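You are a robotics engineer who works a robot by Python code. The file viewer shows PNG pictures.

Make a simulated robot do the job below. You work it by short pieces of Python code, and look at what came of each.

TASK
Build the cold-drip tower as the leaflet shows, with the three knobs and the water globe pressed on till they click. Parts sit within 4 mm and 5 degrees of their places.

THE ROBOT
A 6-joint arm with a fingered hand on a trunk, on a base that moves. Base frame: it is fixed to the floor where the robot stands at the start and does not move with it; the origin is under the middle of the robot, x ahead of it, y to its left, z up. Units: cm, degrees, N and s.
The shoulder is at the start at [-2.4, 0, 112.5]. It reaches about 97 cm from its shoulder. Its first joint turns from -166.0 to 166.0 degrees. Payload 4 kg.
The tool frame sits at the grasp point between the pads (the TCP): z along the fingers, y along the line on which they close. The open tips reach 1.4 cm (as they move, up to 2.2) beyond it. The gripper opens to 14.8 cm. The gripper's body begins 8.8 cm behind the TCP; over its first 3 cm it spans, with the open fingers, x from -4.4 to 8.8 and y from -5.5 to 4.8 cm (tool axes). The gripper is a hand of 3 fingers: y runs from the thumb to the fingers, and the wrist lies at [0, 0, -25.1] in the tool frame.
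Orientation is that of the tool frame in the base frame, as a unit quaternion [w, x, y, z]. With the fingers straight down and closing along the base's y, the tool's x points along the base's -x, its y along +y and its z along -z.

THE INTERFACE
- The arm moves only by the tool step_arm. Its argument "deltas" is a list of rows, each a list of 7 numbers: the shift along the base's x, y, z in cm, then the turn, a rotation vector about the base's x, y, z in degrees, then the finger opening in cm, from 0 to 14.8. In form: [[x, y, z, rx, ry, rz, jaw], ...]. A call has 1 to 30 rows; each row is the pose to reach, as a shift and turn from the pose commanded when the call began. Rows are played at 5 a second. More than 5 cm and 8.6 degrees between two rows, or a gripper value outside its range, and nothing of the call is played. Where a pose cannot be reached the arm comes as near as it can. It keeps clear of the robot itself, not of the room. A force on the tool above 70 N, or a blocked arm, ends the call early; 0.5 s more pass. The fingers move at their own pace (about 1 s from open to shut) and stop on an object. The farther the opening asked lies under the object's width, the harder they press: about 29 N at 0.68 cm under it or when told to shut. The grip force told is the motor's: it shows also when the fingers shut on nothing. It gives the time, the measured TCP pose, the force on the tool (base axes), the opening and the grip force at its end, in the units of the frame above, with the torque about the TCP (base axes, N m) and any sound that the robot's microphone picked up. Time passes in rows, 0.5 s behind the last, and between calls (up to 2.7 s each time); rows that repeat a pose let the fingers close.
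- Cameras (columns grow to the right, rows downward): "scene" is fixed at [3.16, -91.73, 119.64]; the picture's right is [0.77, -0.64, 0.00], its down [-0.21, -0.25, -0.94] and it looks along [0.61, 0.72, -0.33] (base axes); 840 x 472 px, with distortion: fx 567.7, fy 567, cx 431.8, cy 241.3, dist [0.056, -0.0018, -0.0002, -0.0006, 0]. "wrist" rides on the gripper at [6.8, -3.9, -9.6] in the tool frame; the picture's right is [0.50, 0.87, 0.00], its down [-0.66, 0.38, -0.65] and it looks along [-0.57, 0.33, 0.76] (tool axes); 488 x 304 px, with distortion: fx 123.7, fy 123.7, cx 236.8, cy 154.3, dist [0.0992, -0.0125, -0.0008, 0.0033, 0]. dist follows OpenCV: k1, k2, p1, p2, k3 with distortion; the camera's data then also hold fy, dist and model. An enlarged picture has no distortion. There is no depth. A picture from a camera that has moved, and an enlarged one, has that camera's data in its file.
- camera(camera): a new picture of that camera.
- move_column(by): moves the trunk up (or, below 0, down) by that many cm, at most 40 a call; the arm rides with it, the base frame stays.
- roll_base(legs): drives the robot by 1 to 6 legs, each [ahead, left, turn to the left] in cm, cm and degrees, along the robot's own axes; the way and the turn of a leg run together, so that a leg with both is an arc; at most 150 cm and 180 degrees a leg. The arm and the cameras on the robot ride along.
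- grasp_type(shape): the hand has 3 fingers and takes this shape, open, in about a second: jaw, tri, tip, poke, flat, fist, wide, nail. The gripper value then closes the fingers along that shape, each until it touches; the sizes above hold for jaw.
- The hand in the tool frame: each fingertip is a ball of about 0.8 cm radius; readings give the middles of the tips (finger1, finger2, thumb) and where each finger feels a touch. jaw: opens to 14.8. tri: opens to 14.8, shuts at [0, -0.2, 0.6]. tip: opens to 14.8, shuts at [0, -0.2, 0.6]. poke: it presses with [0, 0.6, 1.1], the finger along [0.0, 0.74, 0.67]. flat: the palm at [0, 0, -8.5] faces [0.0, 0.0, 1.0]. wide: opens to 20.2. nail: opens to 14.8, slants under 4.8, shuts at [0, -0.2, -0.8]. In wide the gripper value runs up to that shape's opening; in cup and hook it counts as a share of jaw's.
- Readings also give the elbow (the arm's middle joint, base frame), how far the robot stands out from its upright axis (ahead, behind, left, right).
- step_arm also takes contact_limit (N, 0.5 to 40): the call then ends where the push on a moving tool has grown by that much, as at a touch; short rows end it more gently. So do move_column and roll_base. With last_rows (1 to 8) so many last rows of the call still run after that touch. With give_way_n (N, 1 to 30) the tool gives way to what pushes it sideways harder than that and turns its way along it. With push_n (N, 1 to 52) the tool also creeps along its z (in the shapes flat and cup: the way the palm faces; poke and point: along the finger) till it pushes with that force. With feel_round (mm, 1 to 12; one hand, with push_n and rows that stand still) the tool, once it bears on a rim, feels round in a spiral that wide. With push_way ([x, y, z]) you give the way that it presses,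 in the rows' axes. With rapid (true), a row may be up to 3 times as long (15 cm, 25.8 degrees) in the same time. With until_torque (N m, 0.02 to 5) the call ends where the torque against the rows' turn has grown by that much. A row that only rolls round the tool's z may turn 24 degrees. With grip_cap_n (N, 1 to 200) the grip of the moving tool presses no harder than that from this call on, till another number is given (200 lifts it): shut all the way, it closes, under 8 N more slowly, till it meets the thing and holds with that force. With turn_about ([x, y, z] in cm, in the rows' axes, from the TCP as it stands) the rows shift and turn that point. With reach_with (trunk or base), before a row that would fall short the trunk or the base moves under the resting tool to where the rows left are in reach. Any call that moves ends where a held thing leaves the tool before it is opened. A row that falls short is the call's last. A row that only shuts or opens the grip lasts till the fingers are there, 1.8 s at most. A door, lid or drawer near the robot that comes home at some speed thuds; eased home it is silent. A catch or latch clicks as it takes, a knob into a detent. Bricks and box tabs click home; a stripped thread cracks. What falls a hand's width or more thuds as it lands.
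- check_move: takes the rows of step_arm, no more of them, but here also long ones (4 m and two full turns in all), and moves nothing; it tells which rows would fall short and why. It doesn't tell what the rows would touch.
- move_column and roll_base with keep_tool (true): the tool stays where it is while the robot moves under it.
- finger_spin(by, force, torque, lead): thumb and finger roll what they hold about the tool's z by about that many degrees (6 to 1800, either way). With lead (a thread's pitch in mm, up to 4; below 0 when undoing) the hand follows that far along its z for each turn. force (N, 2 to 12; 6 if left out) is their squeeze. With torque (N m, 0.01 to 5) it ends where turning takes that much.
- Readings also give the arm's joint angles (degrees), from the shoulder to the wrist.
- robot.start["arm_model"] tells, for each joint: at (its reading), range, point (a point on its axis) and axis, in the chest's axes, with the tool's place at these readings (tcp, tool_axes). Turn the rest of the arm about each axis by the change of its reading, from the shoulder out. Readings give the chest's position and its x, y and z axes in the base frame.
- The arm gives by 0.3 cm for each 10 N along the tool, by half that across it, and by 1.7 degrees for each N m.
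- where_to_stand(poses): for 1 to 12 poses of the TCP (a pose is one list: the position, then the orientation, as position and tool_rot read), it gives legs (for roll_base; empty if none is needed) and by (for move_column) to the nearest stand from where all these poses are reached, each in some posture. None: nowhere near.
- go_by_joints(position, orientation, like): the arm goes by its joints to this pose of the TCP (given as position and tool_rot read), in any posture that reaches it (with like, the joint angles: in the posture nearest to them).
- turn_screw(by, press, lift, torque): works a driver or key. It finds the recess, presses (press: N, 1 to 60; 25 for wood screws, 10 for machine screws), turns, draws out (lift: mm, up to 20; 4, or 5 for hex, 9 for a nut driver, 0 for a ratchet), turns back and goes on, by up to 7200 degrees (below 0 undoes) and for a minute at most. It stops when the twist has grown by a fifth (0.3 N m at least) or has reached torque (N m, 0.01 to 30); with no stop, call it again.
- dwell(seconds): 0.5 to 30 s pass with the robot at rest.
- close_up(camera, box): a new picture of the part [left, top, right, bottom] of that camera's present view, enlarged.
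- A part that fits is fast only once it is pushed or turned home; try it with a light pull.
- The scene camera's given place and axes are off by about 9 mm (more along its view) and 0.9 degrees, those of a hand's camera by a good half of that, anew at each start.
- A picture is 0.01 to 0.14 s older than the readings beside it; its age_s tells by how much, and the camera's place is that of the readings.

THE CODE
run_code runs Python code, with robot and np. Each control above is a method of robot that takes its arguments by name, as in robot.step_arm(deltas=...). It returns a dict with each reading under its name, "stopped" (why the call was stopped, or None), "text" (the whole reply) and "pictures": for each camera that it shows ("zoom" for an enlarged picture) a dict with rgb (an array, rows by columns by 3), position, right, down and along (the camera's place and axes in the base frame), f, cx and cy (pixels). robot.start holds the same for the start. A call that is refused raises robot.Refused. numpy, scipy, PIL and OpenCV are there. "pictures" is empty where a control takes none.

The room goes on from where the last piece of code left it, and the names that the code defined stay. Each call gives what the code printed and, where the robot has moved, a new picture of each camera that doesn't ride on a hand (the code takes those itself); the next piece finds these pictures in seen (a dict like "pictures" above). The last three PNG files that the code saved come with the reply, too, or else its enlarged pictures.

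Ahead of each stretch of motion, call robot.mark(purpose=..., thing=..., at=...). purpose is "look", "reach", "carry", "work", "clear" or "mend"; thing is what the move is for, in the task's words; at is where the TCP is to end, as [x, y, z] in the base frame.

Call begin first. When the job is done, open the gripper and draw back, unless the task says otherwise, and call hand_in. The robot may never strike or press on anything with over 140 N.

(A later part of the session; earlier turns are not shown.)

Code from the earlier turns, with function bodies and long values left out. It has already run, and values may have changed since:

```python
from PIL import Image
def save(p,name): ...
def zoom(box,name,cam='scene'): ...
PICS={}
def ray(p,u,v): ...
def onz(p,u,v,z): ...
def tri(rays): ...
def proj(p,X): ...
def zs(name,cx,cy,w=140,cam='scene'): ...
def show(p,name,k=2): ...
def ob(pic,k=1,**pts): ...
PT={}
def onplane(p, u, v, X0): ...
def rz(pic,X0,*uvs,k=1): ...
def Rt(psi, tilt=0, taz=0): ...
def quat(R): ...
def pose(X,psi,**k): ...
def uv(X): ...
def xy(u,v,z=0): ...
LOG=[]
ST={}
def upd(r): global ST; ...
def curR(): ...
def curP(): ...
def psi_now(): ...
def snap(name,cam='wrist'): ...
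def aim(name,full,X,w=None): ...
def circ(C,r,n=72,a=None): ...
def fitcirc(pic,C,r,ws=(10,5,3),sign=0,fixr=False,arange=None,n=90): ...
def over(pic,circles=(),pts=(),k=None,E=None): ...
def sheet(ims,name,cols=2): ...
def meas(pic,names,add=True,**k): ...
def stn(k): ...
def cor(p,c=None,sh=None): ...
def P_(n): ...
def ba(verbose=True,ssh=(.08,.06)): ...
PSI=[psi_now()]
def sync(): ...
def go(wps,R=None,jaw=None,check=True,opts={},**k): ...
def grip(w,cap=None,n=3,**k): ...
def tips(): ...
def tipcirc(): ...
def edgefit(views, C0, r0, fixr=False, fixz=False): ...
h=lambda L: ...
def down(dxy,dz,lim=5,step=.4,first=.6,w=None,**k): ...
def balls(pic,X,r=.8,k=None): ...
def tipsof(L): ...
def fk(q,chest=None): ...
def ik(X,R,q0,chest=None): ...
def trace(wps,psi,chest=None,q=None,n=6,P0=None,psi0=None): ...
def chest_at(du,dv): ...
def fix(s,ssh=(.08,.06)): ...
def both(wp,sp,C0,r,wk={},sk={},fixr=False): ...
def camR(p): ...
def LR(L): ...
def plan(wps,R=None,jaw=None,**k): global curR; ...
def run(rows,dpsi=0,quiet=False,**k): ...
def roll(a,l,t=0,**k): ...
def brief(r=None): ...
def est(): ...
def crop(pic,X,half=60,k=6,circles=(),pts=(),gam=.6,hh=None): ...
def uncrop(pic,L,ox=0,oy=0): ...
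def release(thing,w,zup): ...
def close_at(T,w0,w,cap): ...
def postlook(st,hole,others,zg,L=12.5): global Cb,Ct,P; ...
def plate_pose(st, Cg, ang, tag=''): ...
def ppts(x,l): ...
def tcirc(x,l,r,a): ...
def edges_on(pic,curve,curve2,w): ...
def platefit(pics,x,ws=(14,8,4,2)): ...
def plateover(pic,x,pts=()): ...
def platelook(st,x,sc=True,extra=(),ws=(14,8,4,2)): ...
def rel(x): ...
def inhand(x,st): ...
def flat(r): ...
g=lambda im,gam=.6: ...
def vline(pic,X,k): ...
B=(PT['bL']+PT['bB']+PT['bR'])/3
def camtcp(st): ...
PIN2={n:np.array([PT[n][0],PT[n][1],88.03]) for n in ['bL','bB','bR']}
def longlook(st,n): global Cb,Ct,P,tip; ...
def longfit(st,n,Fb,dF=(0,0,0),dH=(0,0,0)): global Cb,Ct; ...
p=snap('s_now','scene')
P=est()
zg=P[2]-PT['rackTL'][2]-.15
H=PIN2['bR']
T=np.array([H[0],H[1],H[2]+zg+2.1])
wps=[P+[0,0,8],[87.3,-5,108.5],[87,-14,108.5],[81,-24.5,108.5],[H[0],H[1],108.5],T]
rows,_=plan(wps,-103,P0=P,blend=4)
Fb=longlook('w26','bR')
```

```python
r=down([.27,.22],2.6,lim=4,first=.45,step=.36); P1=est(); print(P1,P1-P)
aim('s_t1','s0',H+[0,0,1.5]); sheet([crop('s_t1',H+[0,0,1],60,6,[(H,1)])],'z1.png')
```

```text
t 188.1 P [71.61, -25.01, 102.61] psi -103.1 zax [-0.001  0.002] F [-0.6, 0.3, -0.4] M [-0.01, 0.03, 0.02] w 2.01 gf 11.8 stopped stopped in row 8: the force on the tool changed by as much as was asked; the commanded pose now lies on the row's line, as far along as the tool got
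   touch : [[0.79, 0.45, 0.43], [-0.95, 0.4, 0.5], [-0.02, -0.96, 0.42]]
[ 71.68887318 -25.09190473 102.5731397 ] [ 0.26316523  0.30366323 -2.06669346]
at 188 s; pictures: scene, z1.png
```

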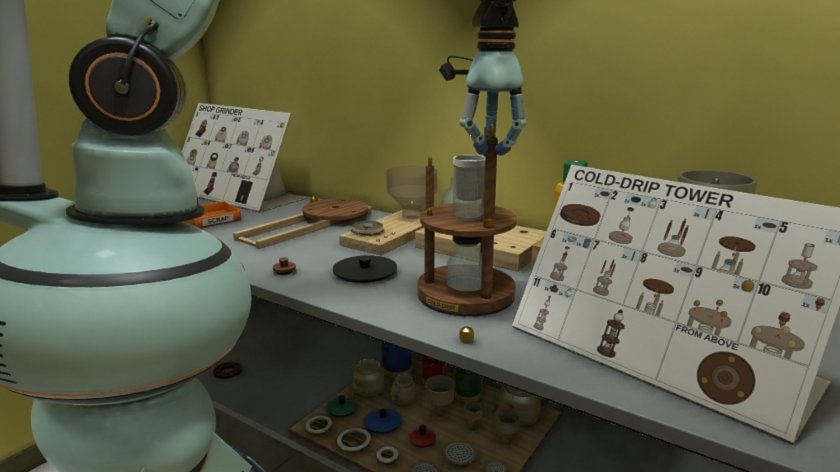

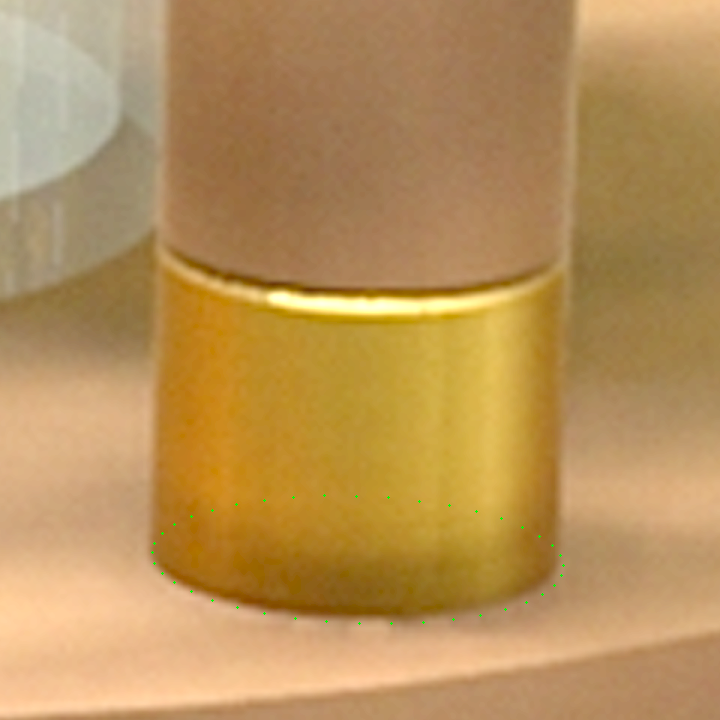

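```python
release('long post',3.9,109)
P=est(); T=np.array([*PT['L1'][:2],90.5])
robot.mark(purpose='reach',thing='long post',at=[float(a) for a in T])
go([[P[0],P[1],110.5],[80,-4,110.5],[T[0],T[1],103],T],-103,jaw=3.6,P0=P,blend=4)
snap('w27'); P=est(); print(P)
aim('w27_top','w27',PT['L1']); aim('s_t2','s0',PT['L1'])
sheet([crop('w27_top',PT['L1'],90,4,[(PT['L1'],.99)],[P]),crop('s_t2',PT['L1'],60,6,[(PT['L1'],.99)],[P])],'z1.png')
```

```text
t 193.6 P [86.11, 8.35, 90.52] psi -103.1 zax [-0.001  0.002] F [-0.2, -0.1, 0.1] M [-0.01, -0.02, 0.03] w 3.52 gf 0.0 stopped None
[86.23857356  8.31234822 90.48177808]
at 194 s; pictures: scene, z1.png
```

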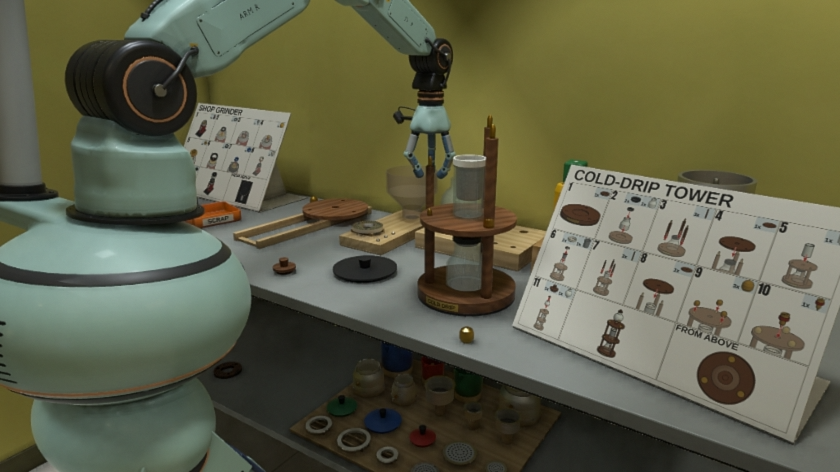

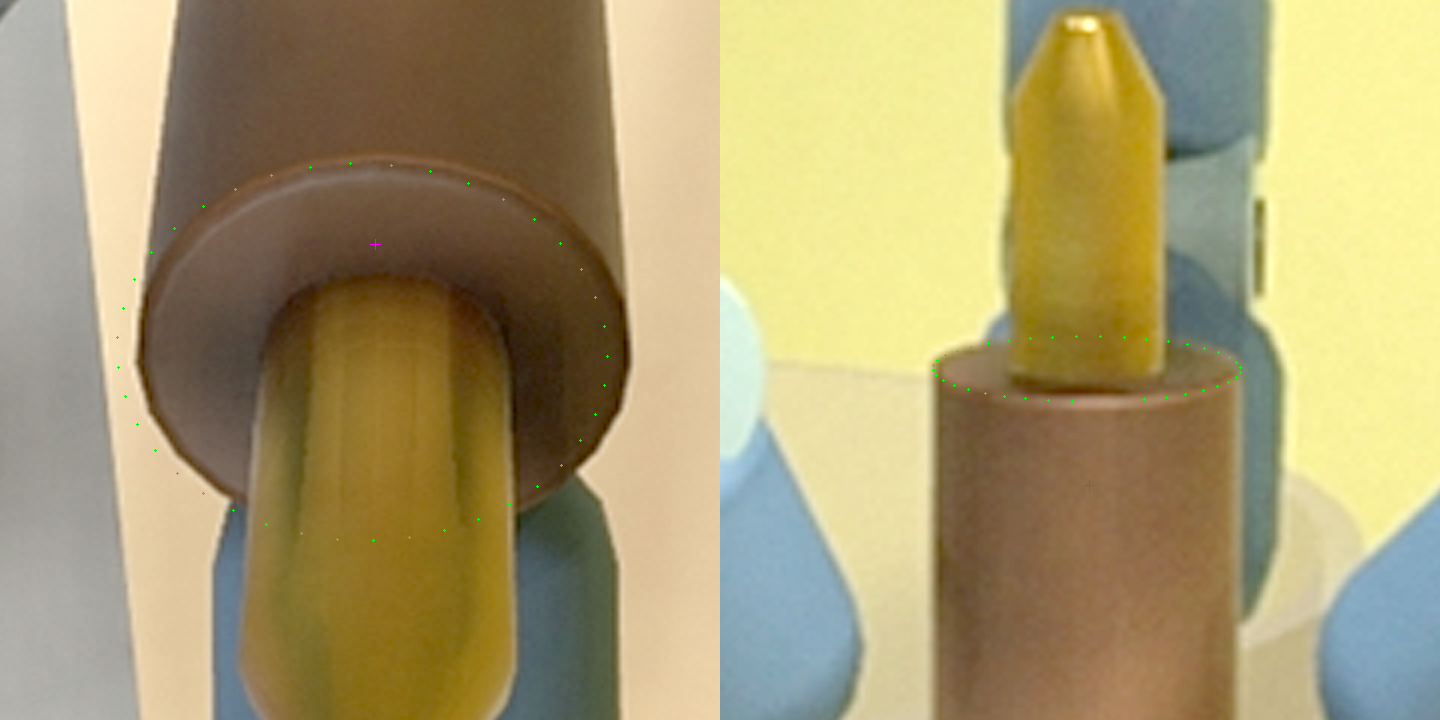

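```python
close_at(T,3.0,.8,12)
snap('w28'); aim('w28_globe','w28',np.array([96.5,9.1,82]),150); aim('w28_valve','w28',PT['valve'],82); aim('w28_neck','w28',np.array([96.5,9.1,86.5]),82)
show(PICS['w28'],'a.png',3); sheet([PICS['w28_globe']['rgb'],PICS['w28_valve']['rgb'],PICS['w28_neck']['rgb']],'b.png')
```

```text
trim [-0.04 -0.02  0.02]
t 195.3 P [86.13, 8.34, 90.5] psi -103.1 zax [-0.001  0.002] F [0.1, 0.4, -0.5] M [-0.01, -0.02, 0.03] w 1.96 gf 11.6 stopped None
   mean force : [0.1, -0.11, -0.03]
   touch : [[0.72, 0.44, 0.51], [-1.04, 0.41, 0.51], [-0.06, -0.96, 0.55]]
[[1.22, 0.71, 0.48], [-1.39, 0.72, 0.49], [-0.01, -1.58, 0.43]] (array([-0.09, -0.06]), 1.52, array([0.48, 0.49, 0.43])) [86.25  8.31 90.47]
at 195 s; pictures: scene, a.png, b.png
```

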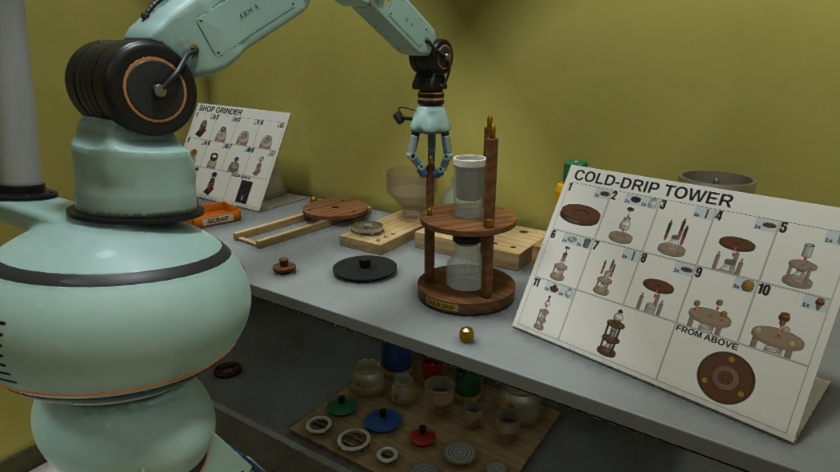

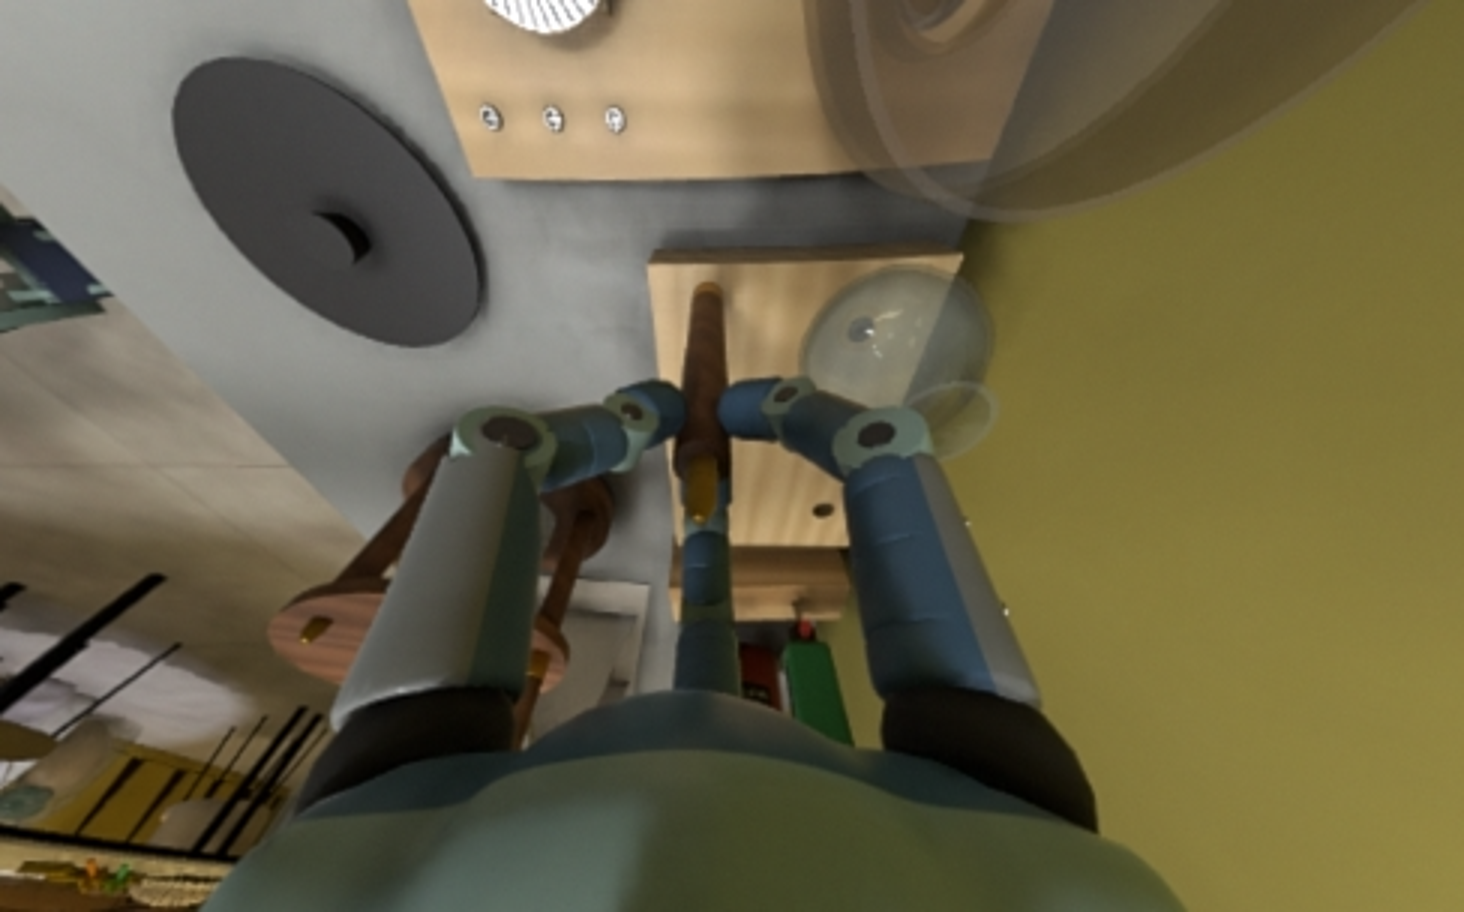

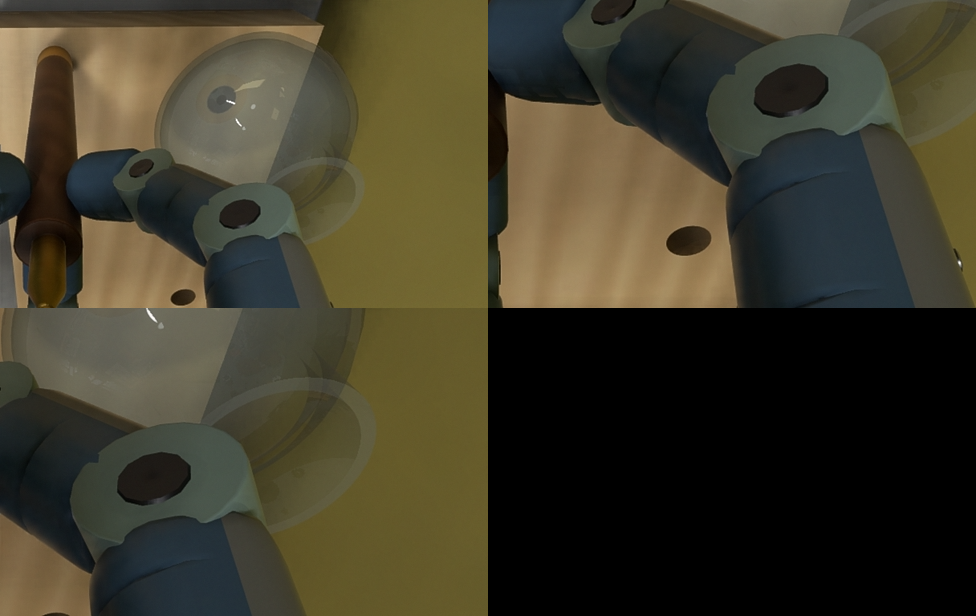

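```python
P=est(); zg=P[2]-PT['rackTL'][2]-.15; H=PIN2['bL']; T=np.array([H[0]+.05,H[1]+.05,H[2]+zg+2.1])
robot.mark(purpose='carry',thing='long post',at=[float(a) for a in T])
wps=[P+[0,0,9],[77,0,107.5],[H[0],H[1],107.5],T]
go(wps,-103,P0=P,blend=5)
Fb=longlook('w29','bL')
```

```text
t 198.8 P [68.03, -13.33, 104.58] psi -103.1 zax [-0.001  0.002] F [-0.1, -0.1, -1.0] M [0.0, -0.02, 0.01] w 1.96 gf 12.3 stopped None
   touch : [[0.85, 0.48, 0.52], [-1.01, 0.44, 0.52], [0.0, -0.96, 0.47]]
at 199 s; pictures: scene, z1.png
```

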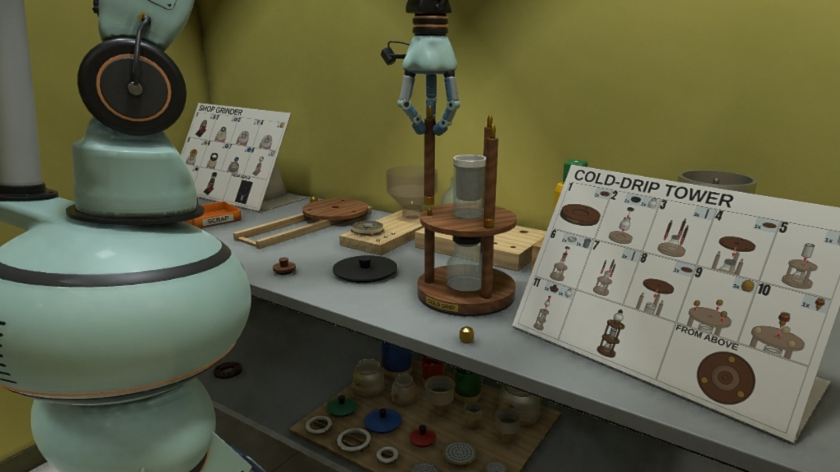

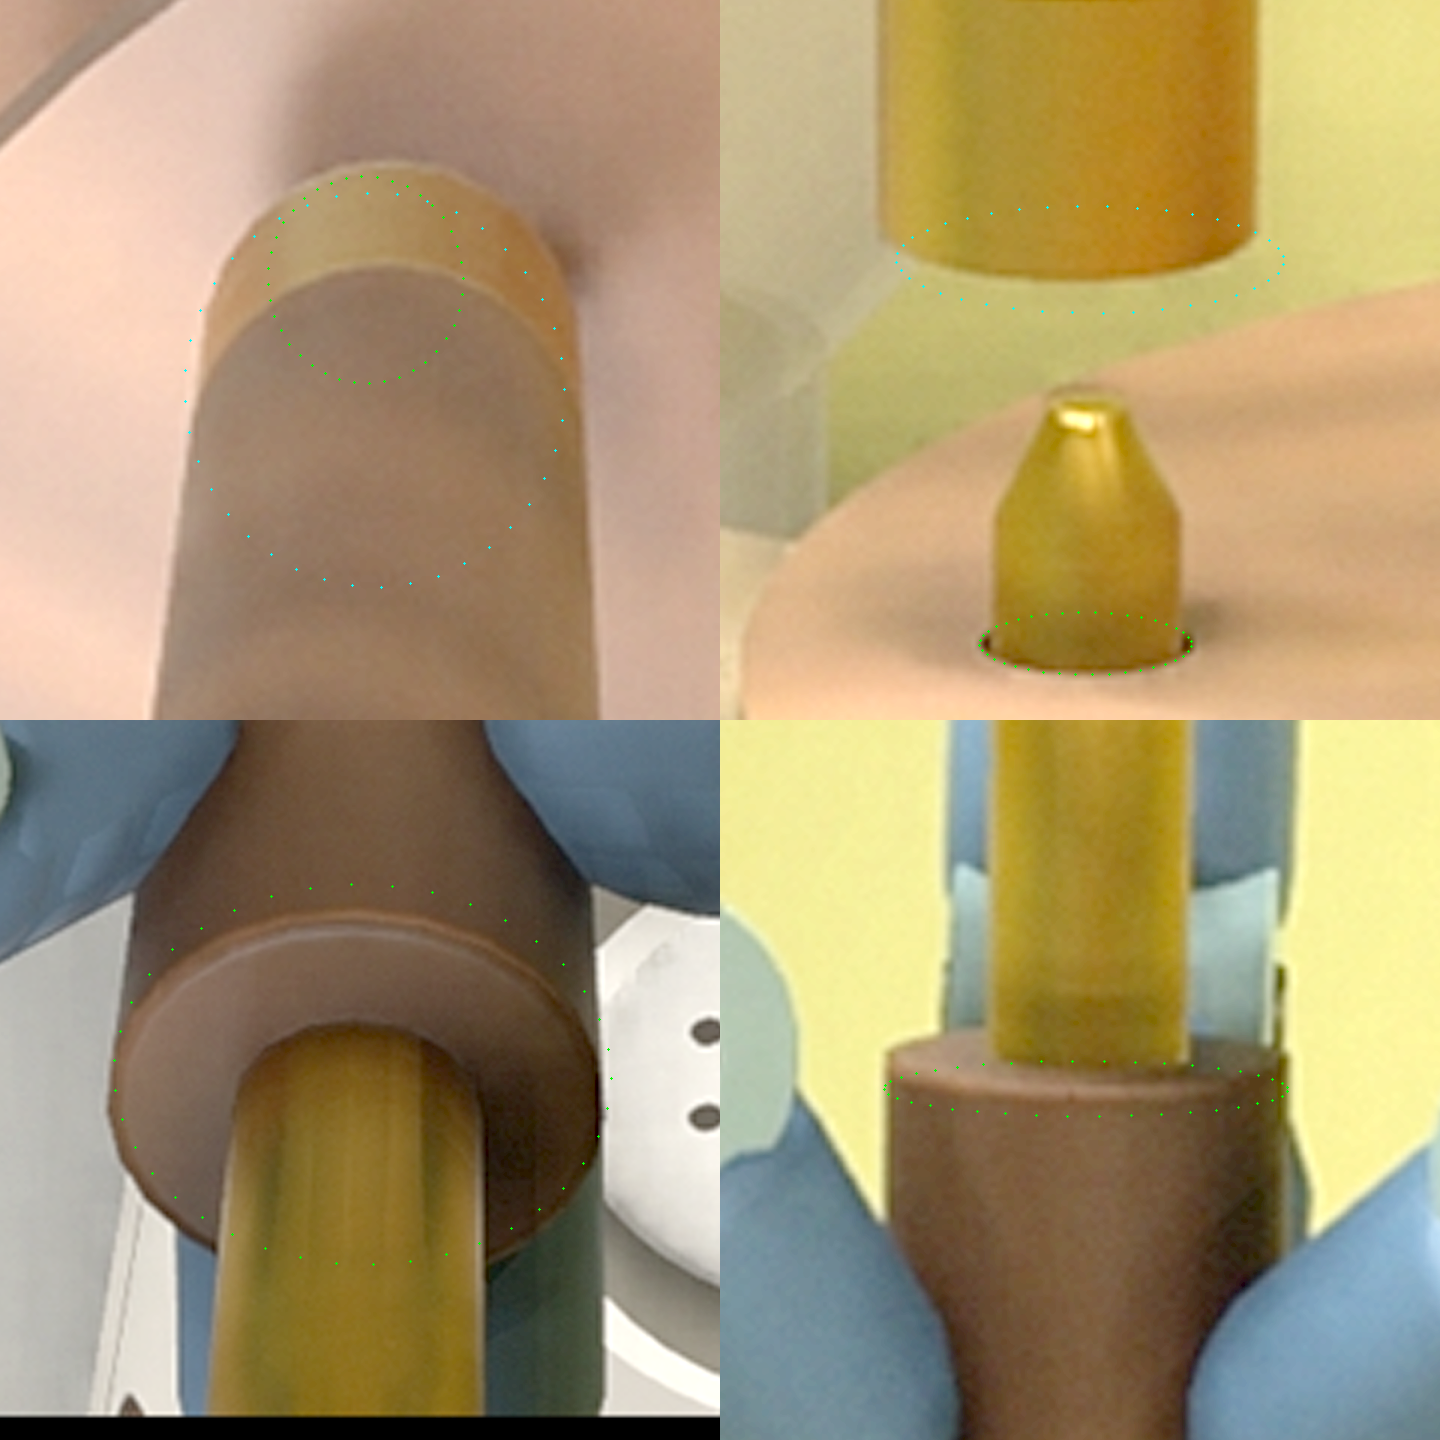

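```python
caz=psi_now()+210
Cb,_=both('w29_bot','s_t1',Fb+[0.02,.2,.13],1.0,dict(ws=(4,3,2),sign=0,arange=(caz-85,caz+85),fixr=True),dict(ws=(5,3,2),arange=(140,315),fixr=True),fixr=True)
Ct,_=both('w29_top','s_t2',Fb+[0,0,15.6],.99,dict(ws=(10,5,3),arange=(caz-125,caz+125)),dict(ws=(4,2),arange=(-40,140),fixr=True))
print(P,camtcp('w29'),H-Cb)
f=fitcirc('s_t1',H,.55,ws=(3,2),arange=(150,300),fixr=True);print(f['C'])
sheet([crop('w29_bot',H+[0,0,1.5],60,6,[(H,.55),(Cb,1)]),crop('s_t1',H+[0,0,1.5],60,6,[(H,.55),(Cb,1)])],'z1.png')
```

```text
fit [ 68.117 -13.112  90.21 ] 1.0 0.27 inl 0.93 0.96 [ 68.12 -13.11] [ 68.11 -13.12]
  fit [ 68.063 -13.308 105.729] 0.985 0.25 inl 0.83 0.68 [ 68.07 -13.34] [ 68.3  -13.05]
[ 68.084005   -13.3082037  104.62646659] [ 68.23496173 -13.20512063 104.63565119] [-0.09061672 -0.23613576 -2.18      ]
[ 68.01663542 -13.36525919  88.03      ]
at 199 s; pictures: z1.png
```

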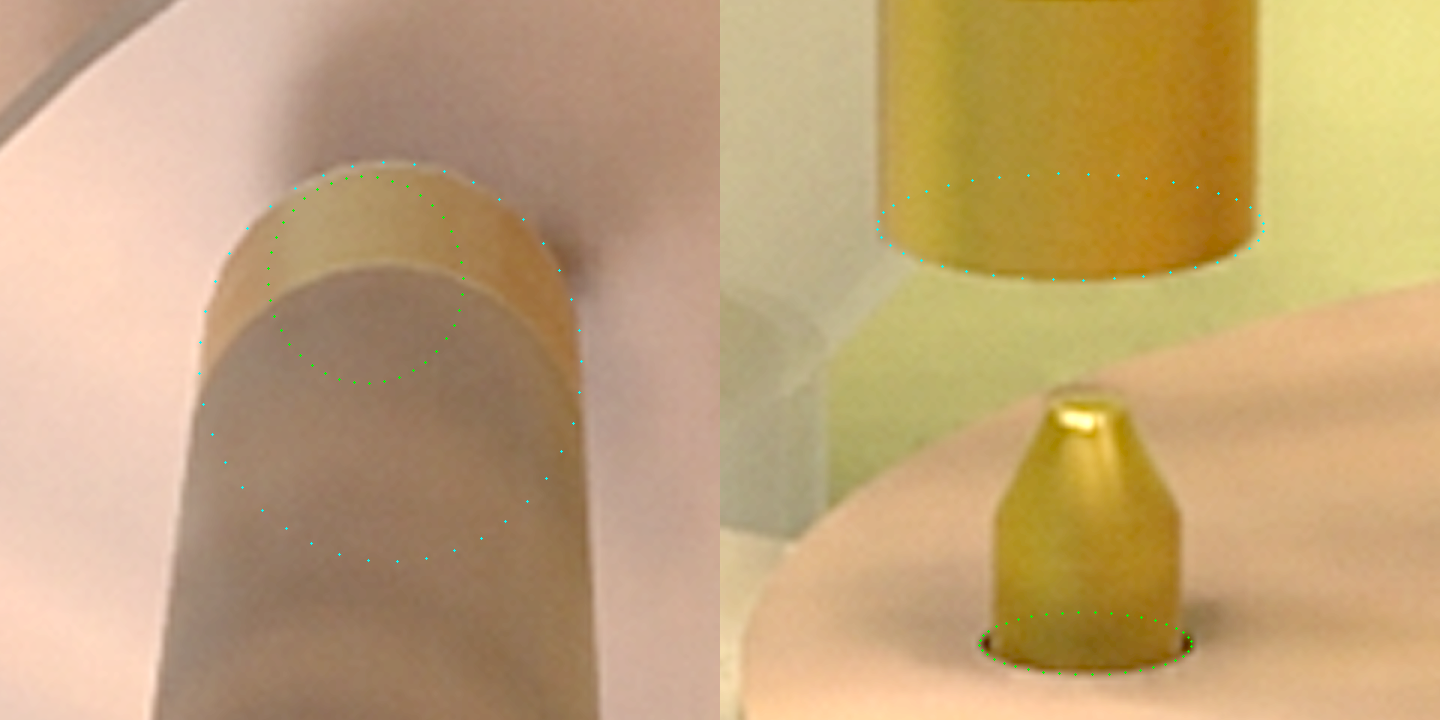

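```python
r=down([-.04,-.19],2.6,lim=4,first=.45,step=.36); P1=est(); print(P1,P1-P)
aim('s_t1','s0',H+[0,0,1.5]); sheet([crop('s_t1',H+[0,0,1],60,6,[(H,1)])],'z1.png')
```

```text
t 201.2 P [67.99, -13.52, 102.5] psi -103.1 zax [-0.001  0.002] F [0.3, 0.3, 1.2] M [0.01, -0.01, 0.0] w 2.03 gf 11.7 stopped stopped in row 8: the force on the tool changed by as much as was asked; the commanded pose now lies on the row's line, as far along as the tool got
   touch : [[0.69, 0.36, 0.5], [-0.97, 0.41, 0.34], [-0.14, -1.13, 0.44]]
[ 68.0161976  -13.50692177 102.5027792 ] [-0.0678074  -0.19871807 -2.12368739]
at 201 s; pictures: scene, z1.png
```

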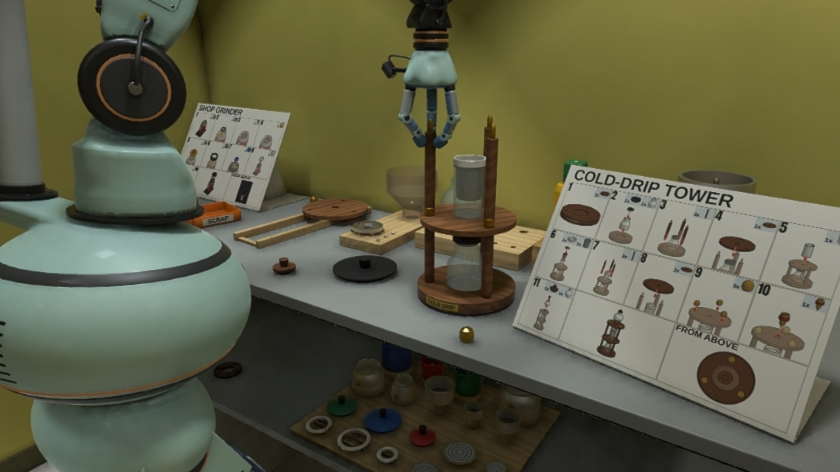

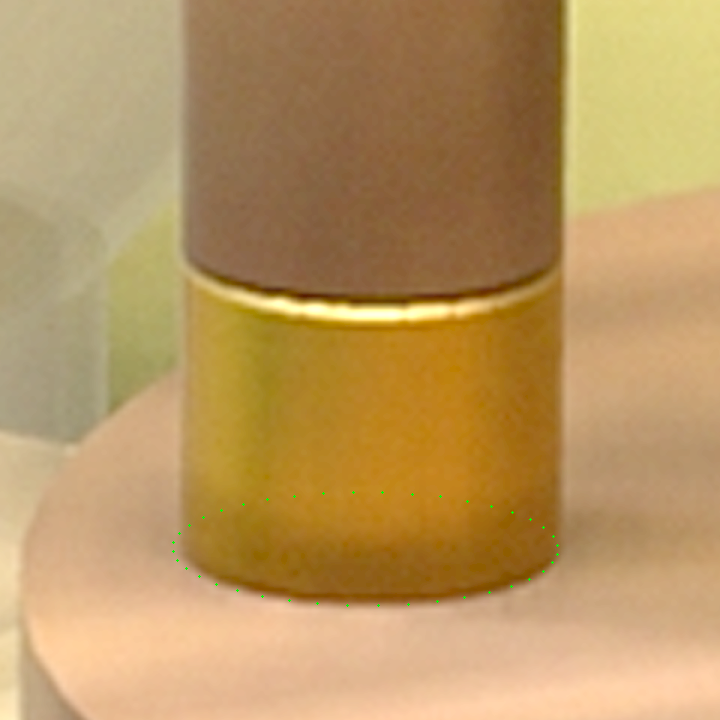

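```python
release('long post',3.9,111)
P=est()
go([[P[0],P[1],111.5]],-103,jaw=9,jaw_span=(.45,1),P0=P)
snap('w30'); P=est(); print(P)
show(PICS['w30'],'a.png',3)
for n in PIN2:
    aim('w30_'+n,'w30',PIN2[n]+[0,0,16.5]); aim('s_p'+n,'s0',PIN2[n]+[0,0,16.5])
sheet([crop(p+n,PIN2[n]+[0,0,16.5],70,4,[(PIN2[n]+[0,0,15.48],.99),(PIN2[n]+[0,0,17.78],.19)]) for p in ('w30_','s_p') for n in PIN2],'z1.png',3)
```

```text
t 204.1 P [67.9, -13.51, 111.54] psi -103.1 zax [0. 0.] F [0.1, -0.3, 1.1] M [0.01, -0.01, 0.0] w 9.01 gf 0.1 stopped None
[ 67.98475817 -13.55865125 111.55171977]
at 204 s; pictures: scene, a.png, z1.png
```

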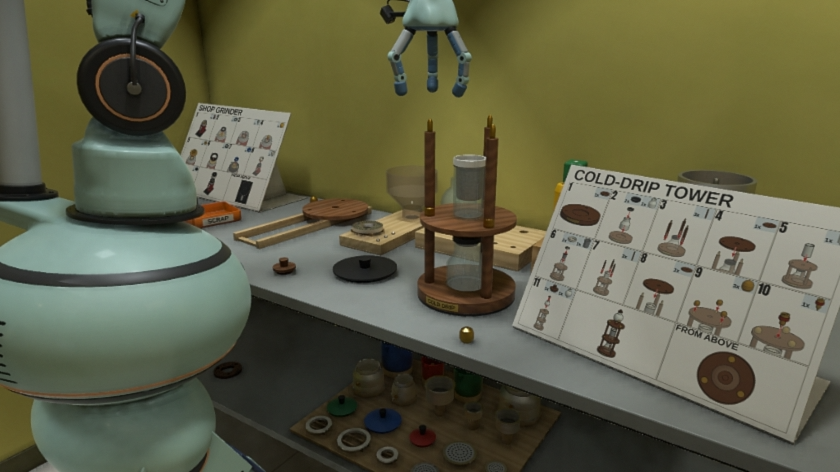

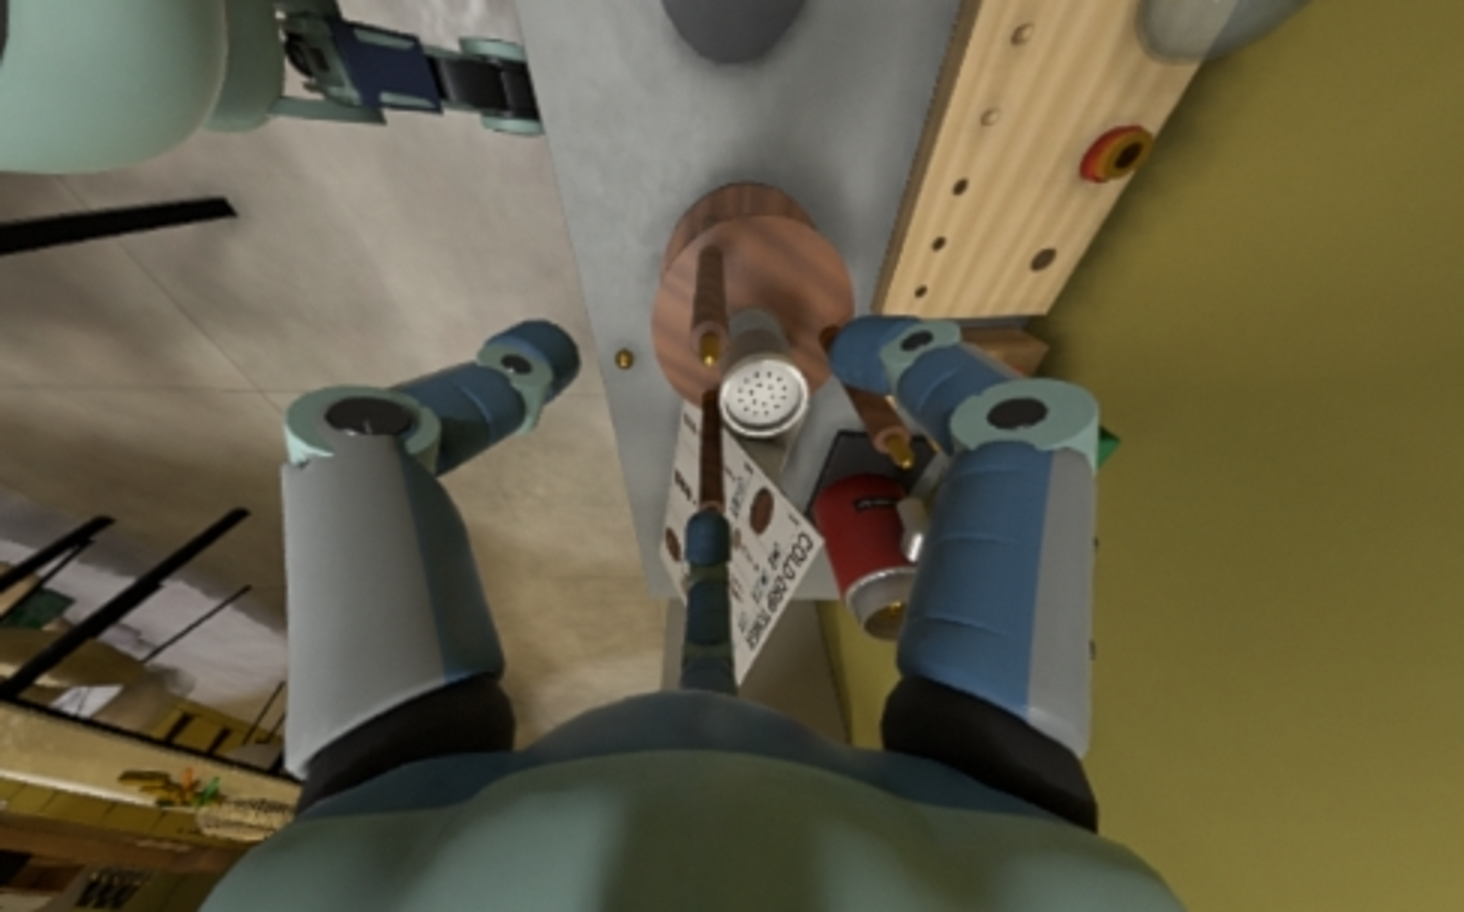

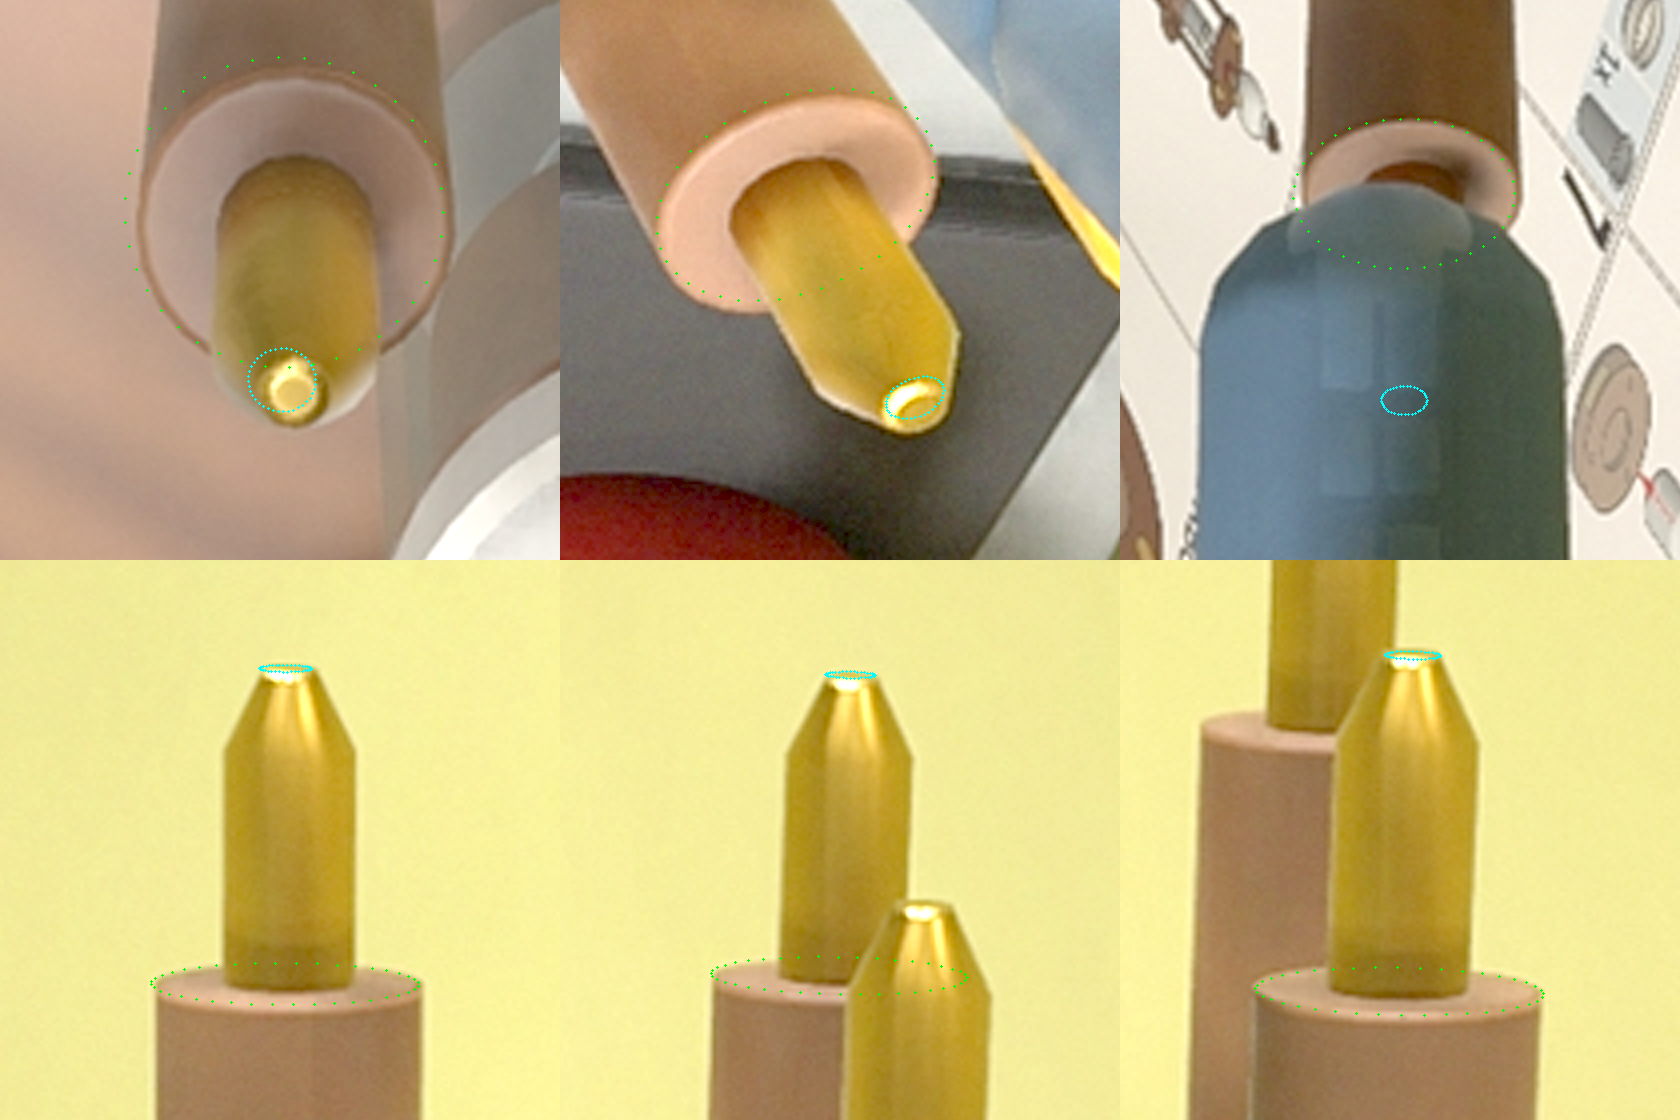

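```python
aim('w30_valve','w30',PT['valve']-[0,0,1]); aim('w30_knobA','w30',PT['knobA']-[0,0,1])
aim('s_globe30','s0',np.array([96.5,9.1,83]),140); aim('s_knobA','s0',PT['knobA']-[0,0,1]); aim('s_knobC','s0',PT['knobC']-[0,0,1]); aim('s_p2','s0',PT['p2'])
sheet([crop('w30_valve',PT['valve']-[0,0,1],100,3),crop('s_knobA',PT['knobA']-[0,0,1.2],75,4),crop('s_knobC',PT['knobC']-[0,0,1.2],75,4),PICS['s_p2']['rgb']],'z1.png')
print(uv(ST['chest position']),uv(P))
for n in ['p2','knobA','knobB','knobC','valve','lid']: print(n,uv(PT[n]))
print(robot.start['arm_model'])
```

```text
[ 17.6 -12.2 113. ] [ 61.  -32.8 111.6]
p2 [89.2 17.  74.8]
knobA [ 49.2 -47.8  74.4]
knobB [51.9 28.8 74.4]
knobC [94.7 30.6 74.4]
valve [ 95.8 -28.9  78.6]
lid [53.5 -0.7 74.8]
{'at': [-2.64, 6.22, 0.0, 117.88, -0.47, 48.3, -87.08], 'range': [[-164.0, 164.0], [-84.0, 118.0], [0.0, 0.0], [2.0, 147.0], [-164.0, 164.0], [-115.0, 115.0], [-172.0, 172.0]], 'point': [[3.0, 0.0, -16.75], [3.0, 0.0, 0.0], [4.22, 0.06, 11.17], [10.83, 0.36, 36.81], [22.11, 0.88, 33.76], [41.54, 1.78, 20.58], [42.47, 1.78, 13.64]], 'axis': [[0.0, 0.0, -1.0], [-0.0461, 0.9989, 0.0], [0.0, 0.0, 0.0], [-0.0461, 0.9989, 0.0], [0.8272, 0.0381, -0.5607], [-0.0506, 0.9987, -0.0068], [0.1324, 0.0, -0.9912]], 'slides': [False, False, False, False, False, False, False], 'tcp': [44.86, 1.78, -4.27], 'tool_axes': [[-0.9912, -0.0001, -0.1324], [-0.0001, 1.0, 0.0], [0.1324, 0.0, -0.9912]]}
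at 204 s; pictures: z1.png
```

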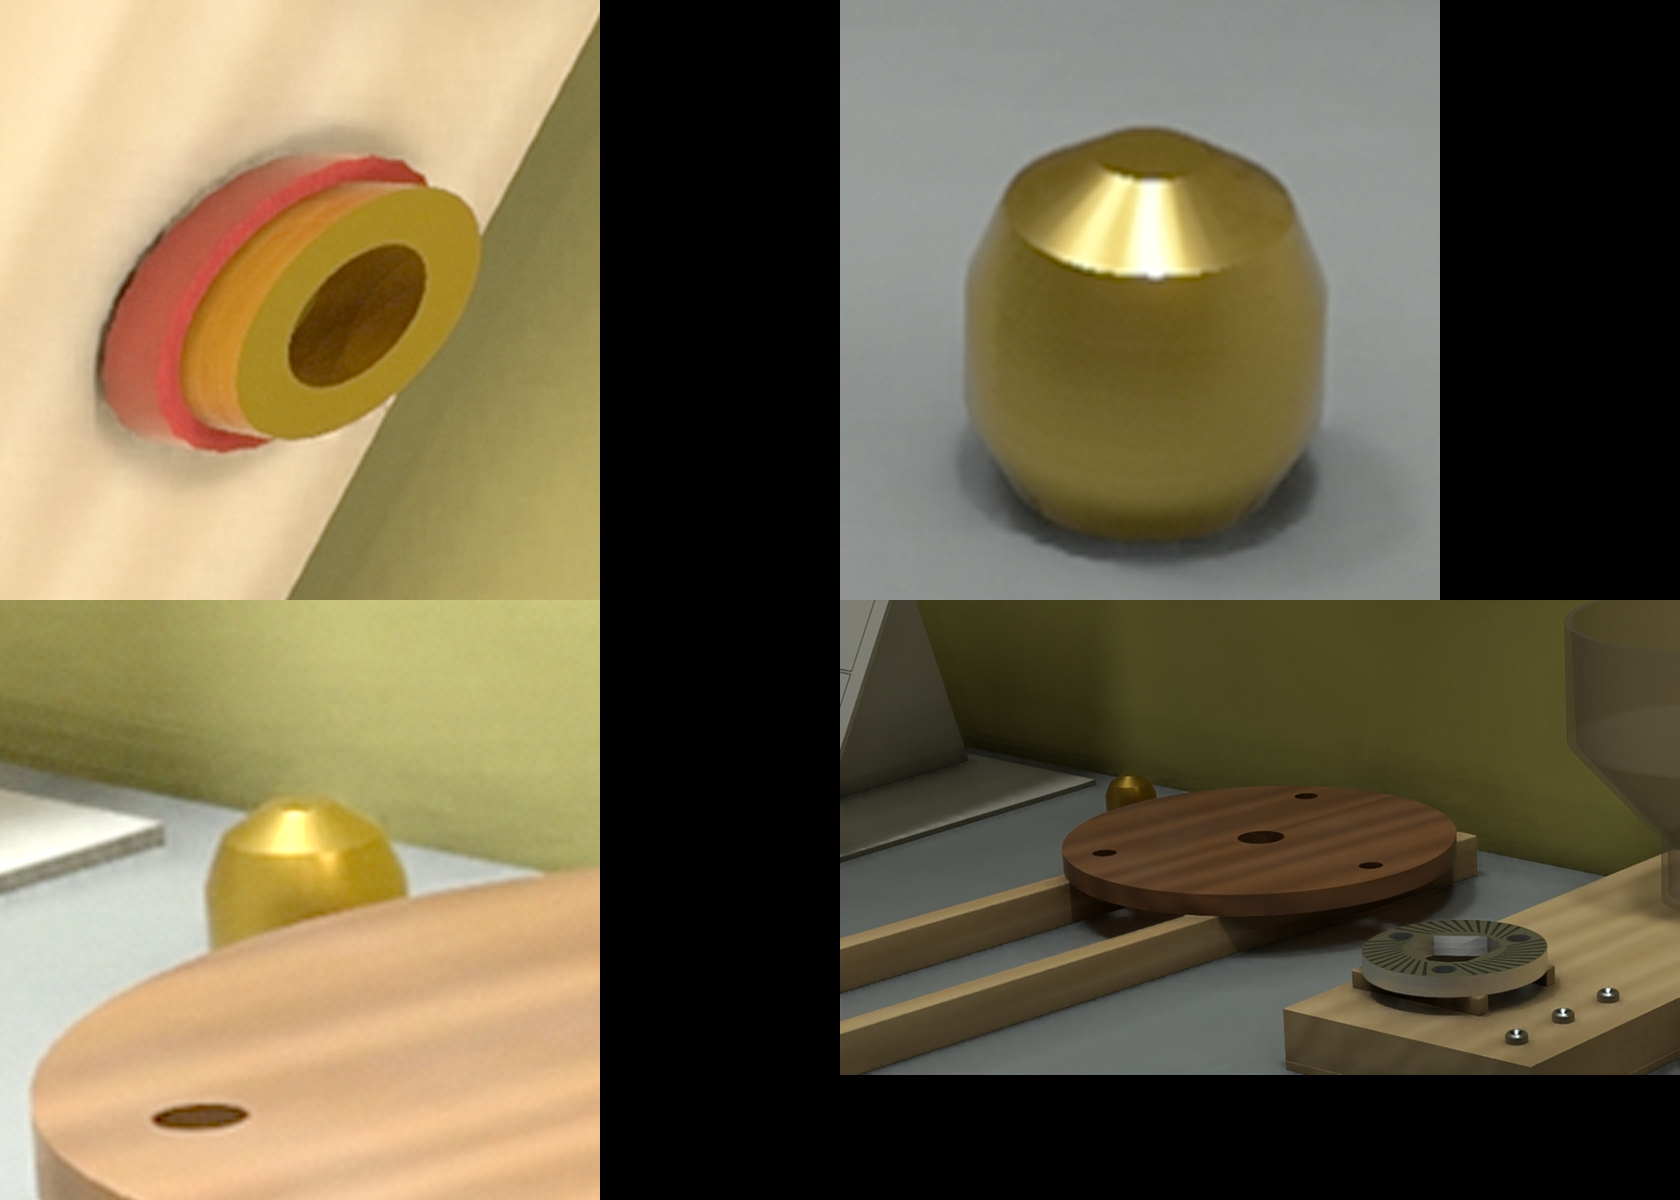

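```python
poses={'p2':(PT['p2']+[0,0,-1.4],Rt(42)),'p2up':(PT['p2']+[0,0,25],Rt(42)),'top':(np.array([*B[:2],103.]),Rt(17)),'top+':(np.array([*B[:2],110.]),Rt(17)),
'kA':(PT['knobA']+[0,0,-.7],Rt(-73)),'kB':(PT['knobB']+[0,0,-.7],Rt(-43)),'kC':(PT['knobC']+[0,0,-.7],Rt(-73,6,17)),
'pinL':(PIN2['bL']+[0,0,19],Rt(-73)),'pinB':(PIN2['bB']+[0,0,19],Rt(-73,6,17)),'valve':(PT['valve'],Rt(-73,6,17)),'globe':(np.array([96.5,9.1,85]),Rt(-73,6,17)),
'globeT':(np.array([*B[:2],122.]),Rt(-73,6,17)),'lid':(PT['lid'],Rt(-73)),'lidT':(np.array([*B[:2],122.]),Rt(-73))}
def chk(su,sv,dz=0):
    ch=chest_at(su-23.3,sv+12.3); ch=(ch[0]+[0,0,dz],ch[1]); print('stand',su,sv,dz)
    for n,(X,R) in poses.items():
        d=X-ch[0]; az=np.degrees(np.arctan2(d[1],d[0]))-17.2
        m=R.as_matrix(); ps=np.degrees(np.arctan2(-m[0,1],m[1,1]))
        q,e=ik(X,R,[-az,40,0,80,0,50,-(ps-17.2-az)-90],ch); print('  %-7s'%n,q.round(0),'err %.2f'%e,'r %.0f'%np.hypot(d[0],d[1]))
chk(33,3); chk(35,0); chk(30,10)
```

```text
stand 33 3 0
  p2      [ -13.   60.    0.   74.   -3.   38. -100.] err 0.00 r 63
  p2up    [ -14.   35.    0.   75.   -2.   62. -101.] err 0.00 r 63
  top     [  53.   27.    0.   89.    7.   59. -146.] err 0.00 r 56
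  top+    [  54.   23.    0.   83.    7.   69. -146.] err 0.00 r 56
  kA      [ 68.  58.   0.  91.  15.  29. -81.] err 0.00 r 55
  kB      [-48.  45.   0. 132.  65.  -6. -47.] err 0.00 r 36
  kC      [-23.  72.   0.  47.  -7.  48.  28.] err 0.00 r 73
  pinL    [ 52.  14.   0. 102.   7.  59. -55.] err 0.00 r 49
  pinB    [ 49.  29.   0.  79.  11.  64. -54.] err 0.00 r 61
  valve   [ 27.  75.   0.  33.   7.  60. -30.] err 0.00 r 76
  globe   [ 20.  56.   0.  60.   6.  51. -23.] err 0.00 r 71
  globeT  [ 57.  18.   0.  71.  11.  83. -58.] err 0.00 r 56
  lid     [  9.  42.   0. 149.  -4. -19.  -5.] err 0.00 r 26
  lidT    [ 55.  21.   0.  67.   6.  88. -55.] err 0.00 r 56
stand 35 0 0
  p2      [-16.  59.   0.  77.  -4.  36. -96.] err 0.00 r 62
  p2up    [-17.  34.   0.  78.  -3.  61. -97.] err 0.00 r 62
  top     [  52.   22.    0.   98.    7.   56. -146.] err 0.00 r 53
  top+    [  53.   18.    0.   92.    7.   66. -146.] err 0.00 r 53
  kA      [ 69.  56.   0.  99.  18.  24. -85.] err 0.00 r 52
  kB      [-53.  46.   0. 130.  82.  -6. -59.] err 0.00 r 37
  kC      [-26.  71.   0.  50.  -8.  47.  31.] err 0.00 r 72
  pinL    [ 52.   9.   0. 109.   7.  57. -55.] err 0.00 r 46
  pinB    [ 49.  23.   0.  88.  12.  61. -54.] err 0.00 r 58
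  valve   [ 25.  66.   0.  52.   8.  50. -29.] err 0.00 r 73
  globe   [ 18.  51.   0.  70.   6.  45. -22.] err 0.00 r 69
  globeT  [ 57.  12.   0.  80.  12.  80. -59.] err 0.00 r 53
  lid     [  2.  43.   0. 152.  -1. -23.  -1.] err 0.00 r 24
  lidT    [ 55.  15.   0.  76.   6.  85. -55.] err 0.00 r 53
stand 30 10 0
  p2      [  -6.   63.    0.   68.   -1.   42. -108.] err 0.00 r 65
  p2up    [  -6.   38.    0.   69.   -1.   65. -108.] err 0.00 r 65
  top     [  54.   38.    0.   69.    7.   68. -147.] err 0.00 r 64
  top+    [  55.   36.    0.   62.    6.   78. -146.] err 0.00 r 64
  kA      [ 68.  67.   0.  70.  11.  42. -76.] err 0.00 r 63
  kB      [-35.  44.   0. 136.  32.  -8. -27.] err 0.00 r 33
  kC      [-17.  73.   0.  46.  -5.  49.  20.] err 0.00 r 73
  pinL    [ 54.  25.   0.  86.   7.  65. -57.] err 0.00 r 56
  pinB    [ 52.  42.   0.  55.  11.  75. -54.] err 0.00 r 68
  valve   [ 30.  85.   0.  12.   7.  67. -32.] err 3.61 r 81
  globe   [ 25.  71.   0.  30.   6.  67. -26.] err 0.00 r 77
  globeT  [ 59.  34.   0.  46.  12.  93. -57.] err 0.00 r 64
  lid     [ 21.  41.   0. 141. -16. -10.  -6.] err 0.00 r 31
  lidT    [ 56.  39.   0.  37.   6. 100. -55.] err 0.00 r 64
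at 204 s; pictures: none, as the robot has not moved
```

```python
p=P_('s_p2')
for q in [(447,464)]: print('board corner',uv(onz(p,*q,71.78)))
print('board top', [uv(onz(p,*q,zz)) for q in [(445,409),(826,257)] for zz in (74.8,)])
aim('s_hop','s0',xy(92,-4,84),140)
p=P_('w28')
E=[(u/3,v/3) for u,v in [(852,20),(860,80),(895,150),(950,203),(1010,220),(1100,205),(1200,160),(1300,97),(1400,22)]]
for z in (88,90,92):
    X=np.array([uv(onz(p,u,v,z)) for u,v in E]); A=np.c_[2*X[:,:2],np.ones(len(X))]; c=np.linalg.solve(A.T@A,A.T@(X[:,:2]**2).sum(1)); print(z,c[:2].round(2),np.sqrt(c[2]+c[0]**2+c[1]**2).round(2))
im=over('s_hop',[(xy(92,-4,90),7)]); Image.fromarray(im).save('a.png')
```

```text
board corner [72.9  1.  71.8]
board top [array([71.5, -0.3, 74.8]), array([96.9, -0.5, 74.8])]
88 [93.78 -5.61] 6.14
90 [92.44 -6.27] 5.12
92 [91.07 -6.89] 4.14
at 204 s; pictures: a.png
```

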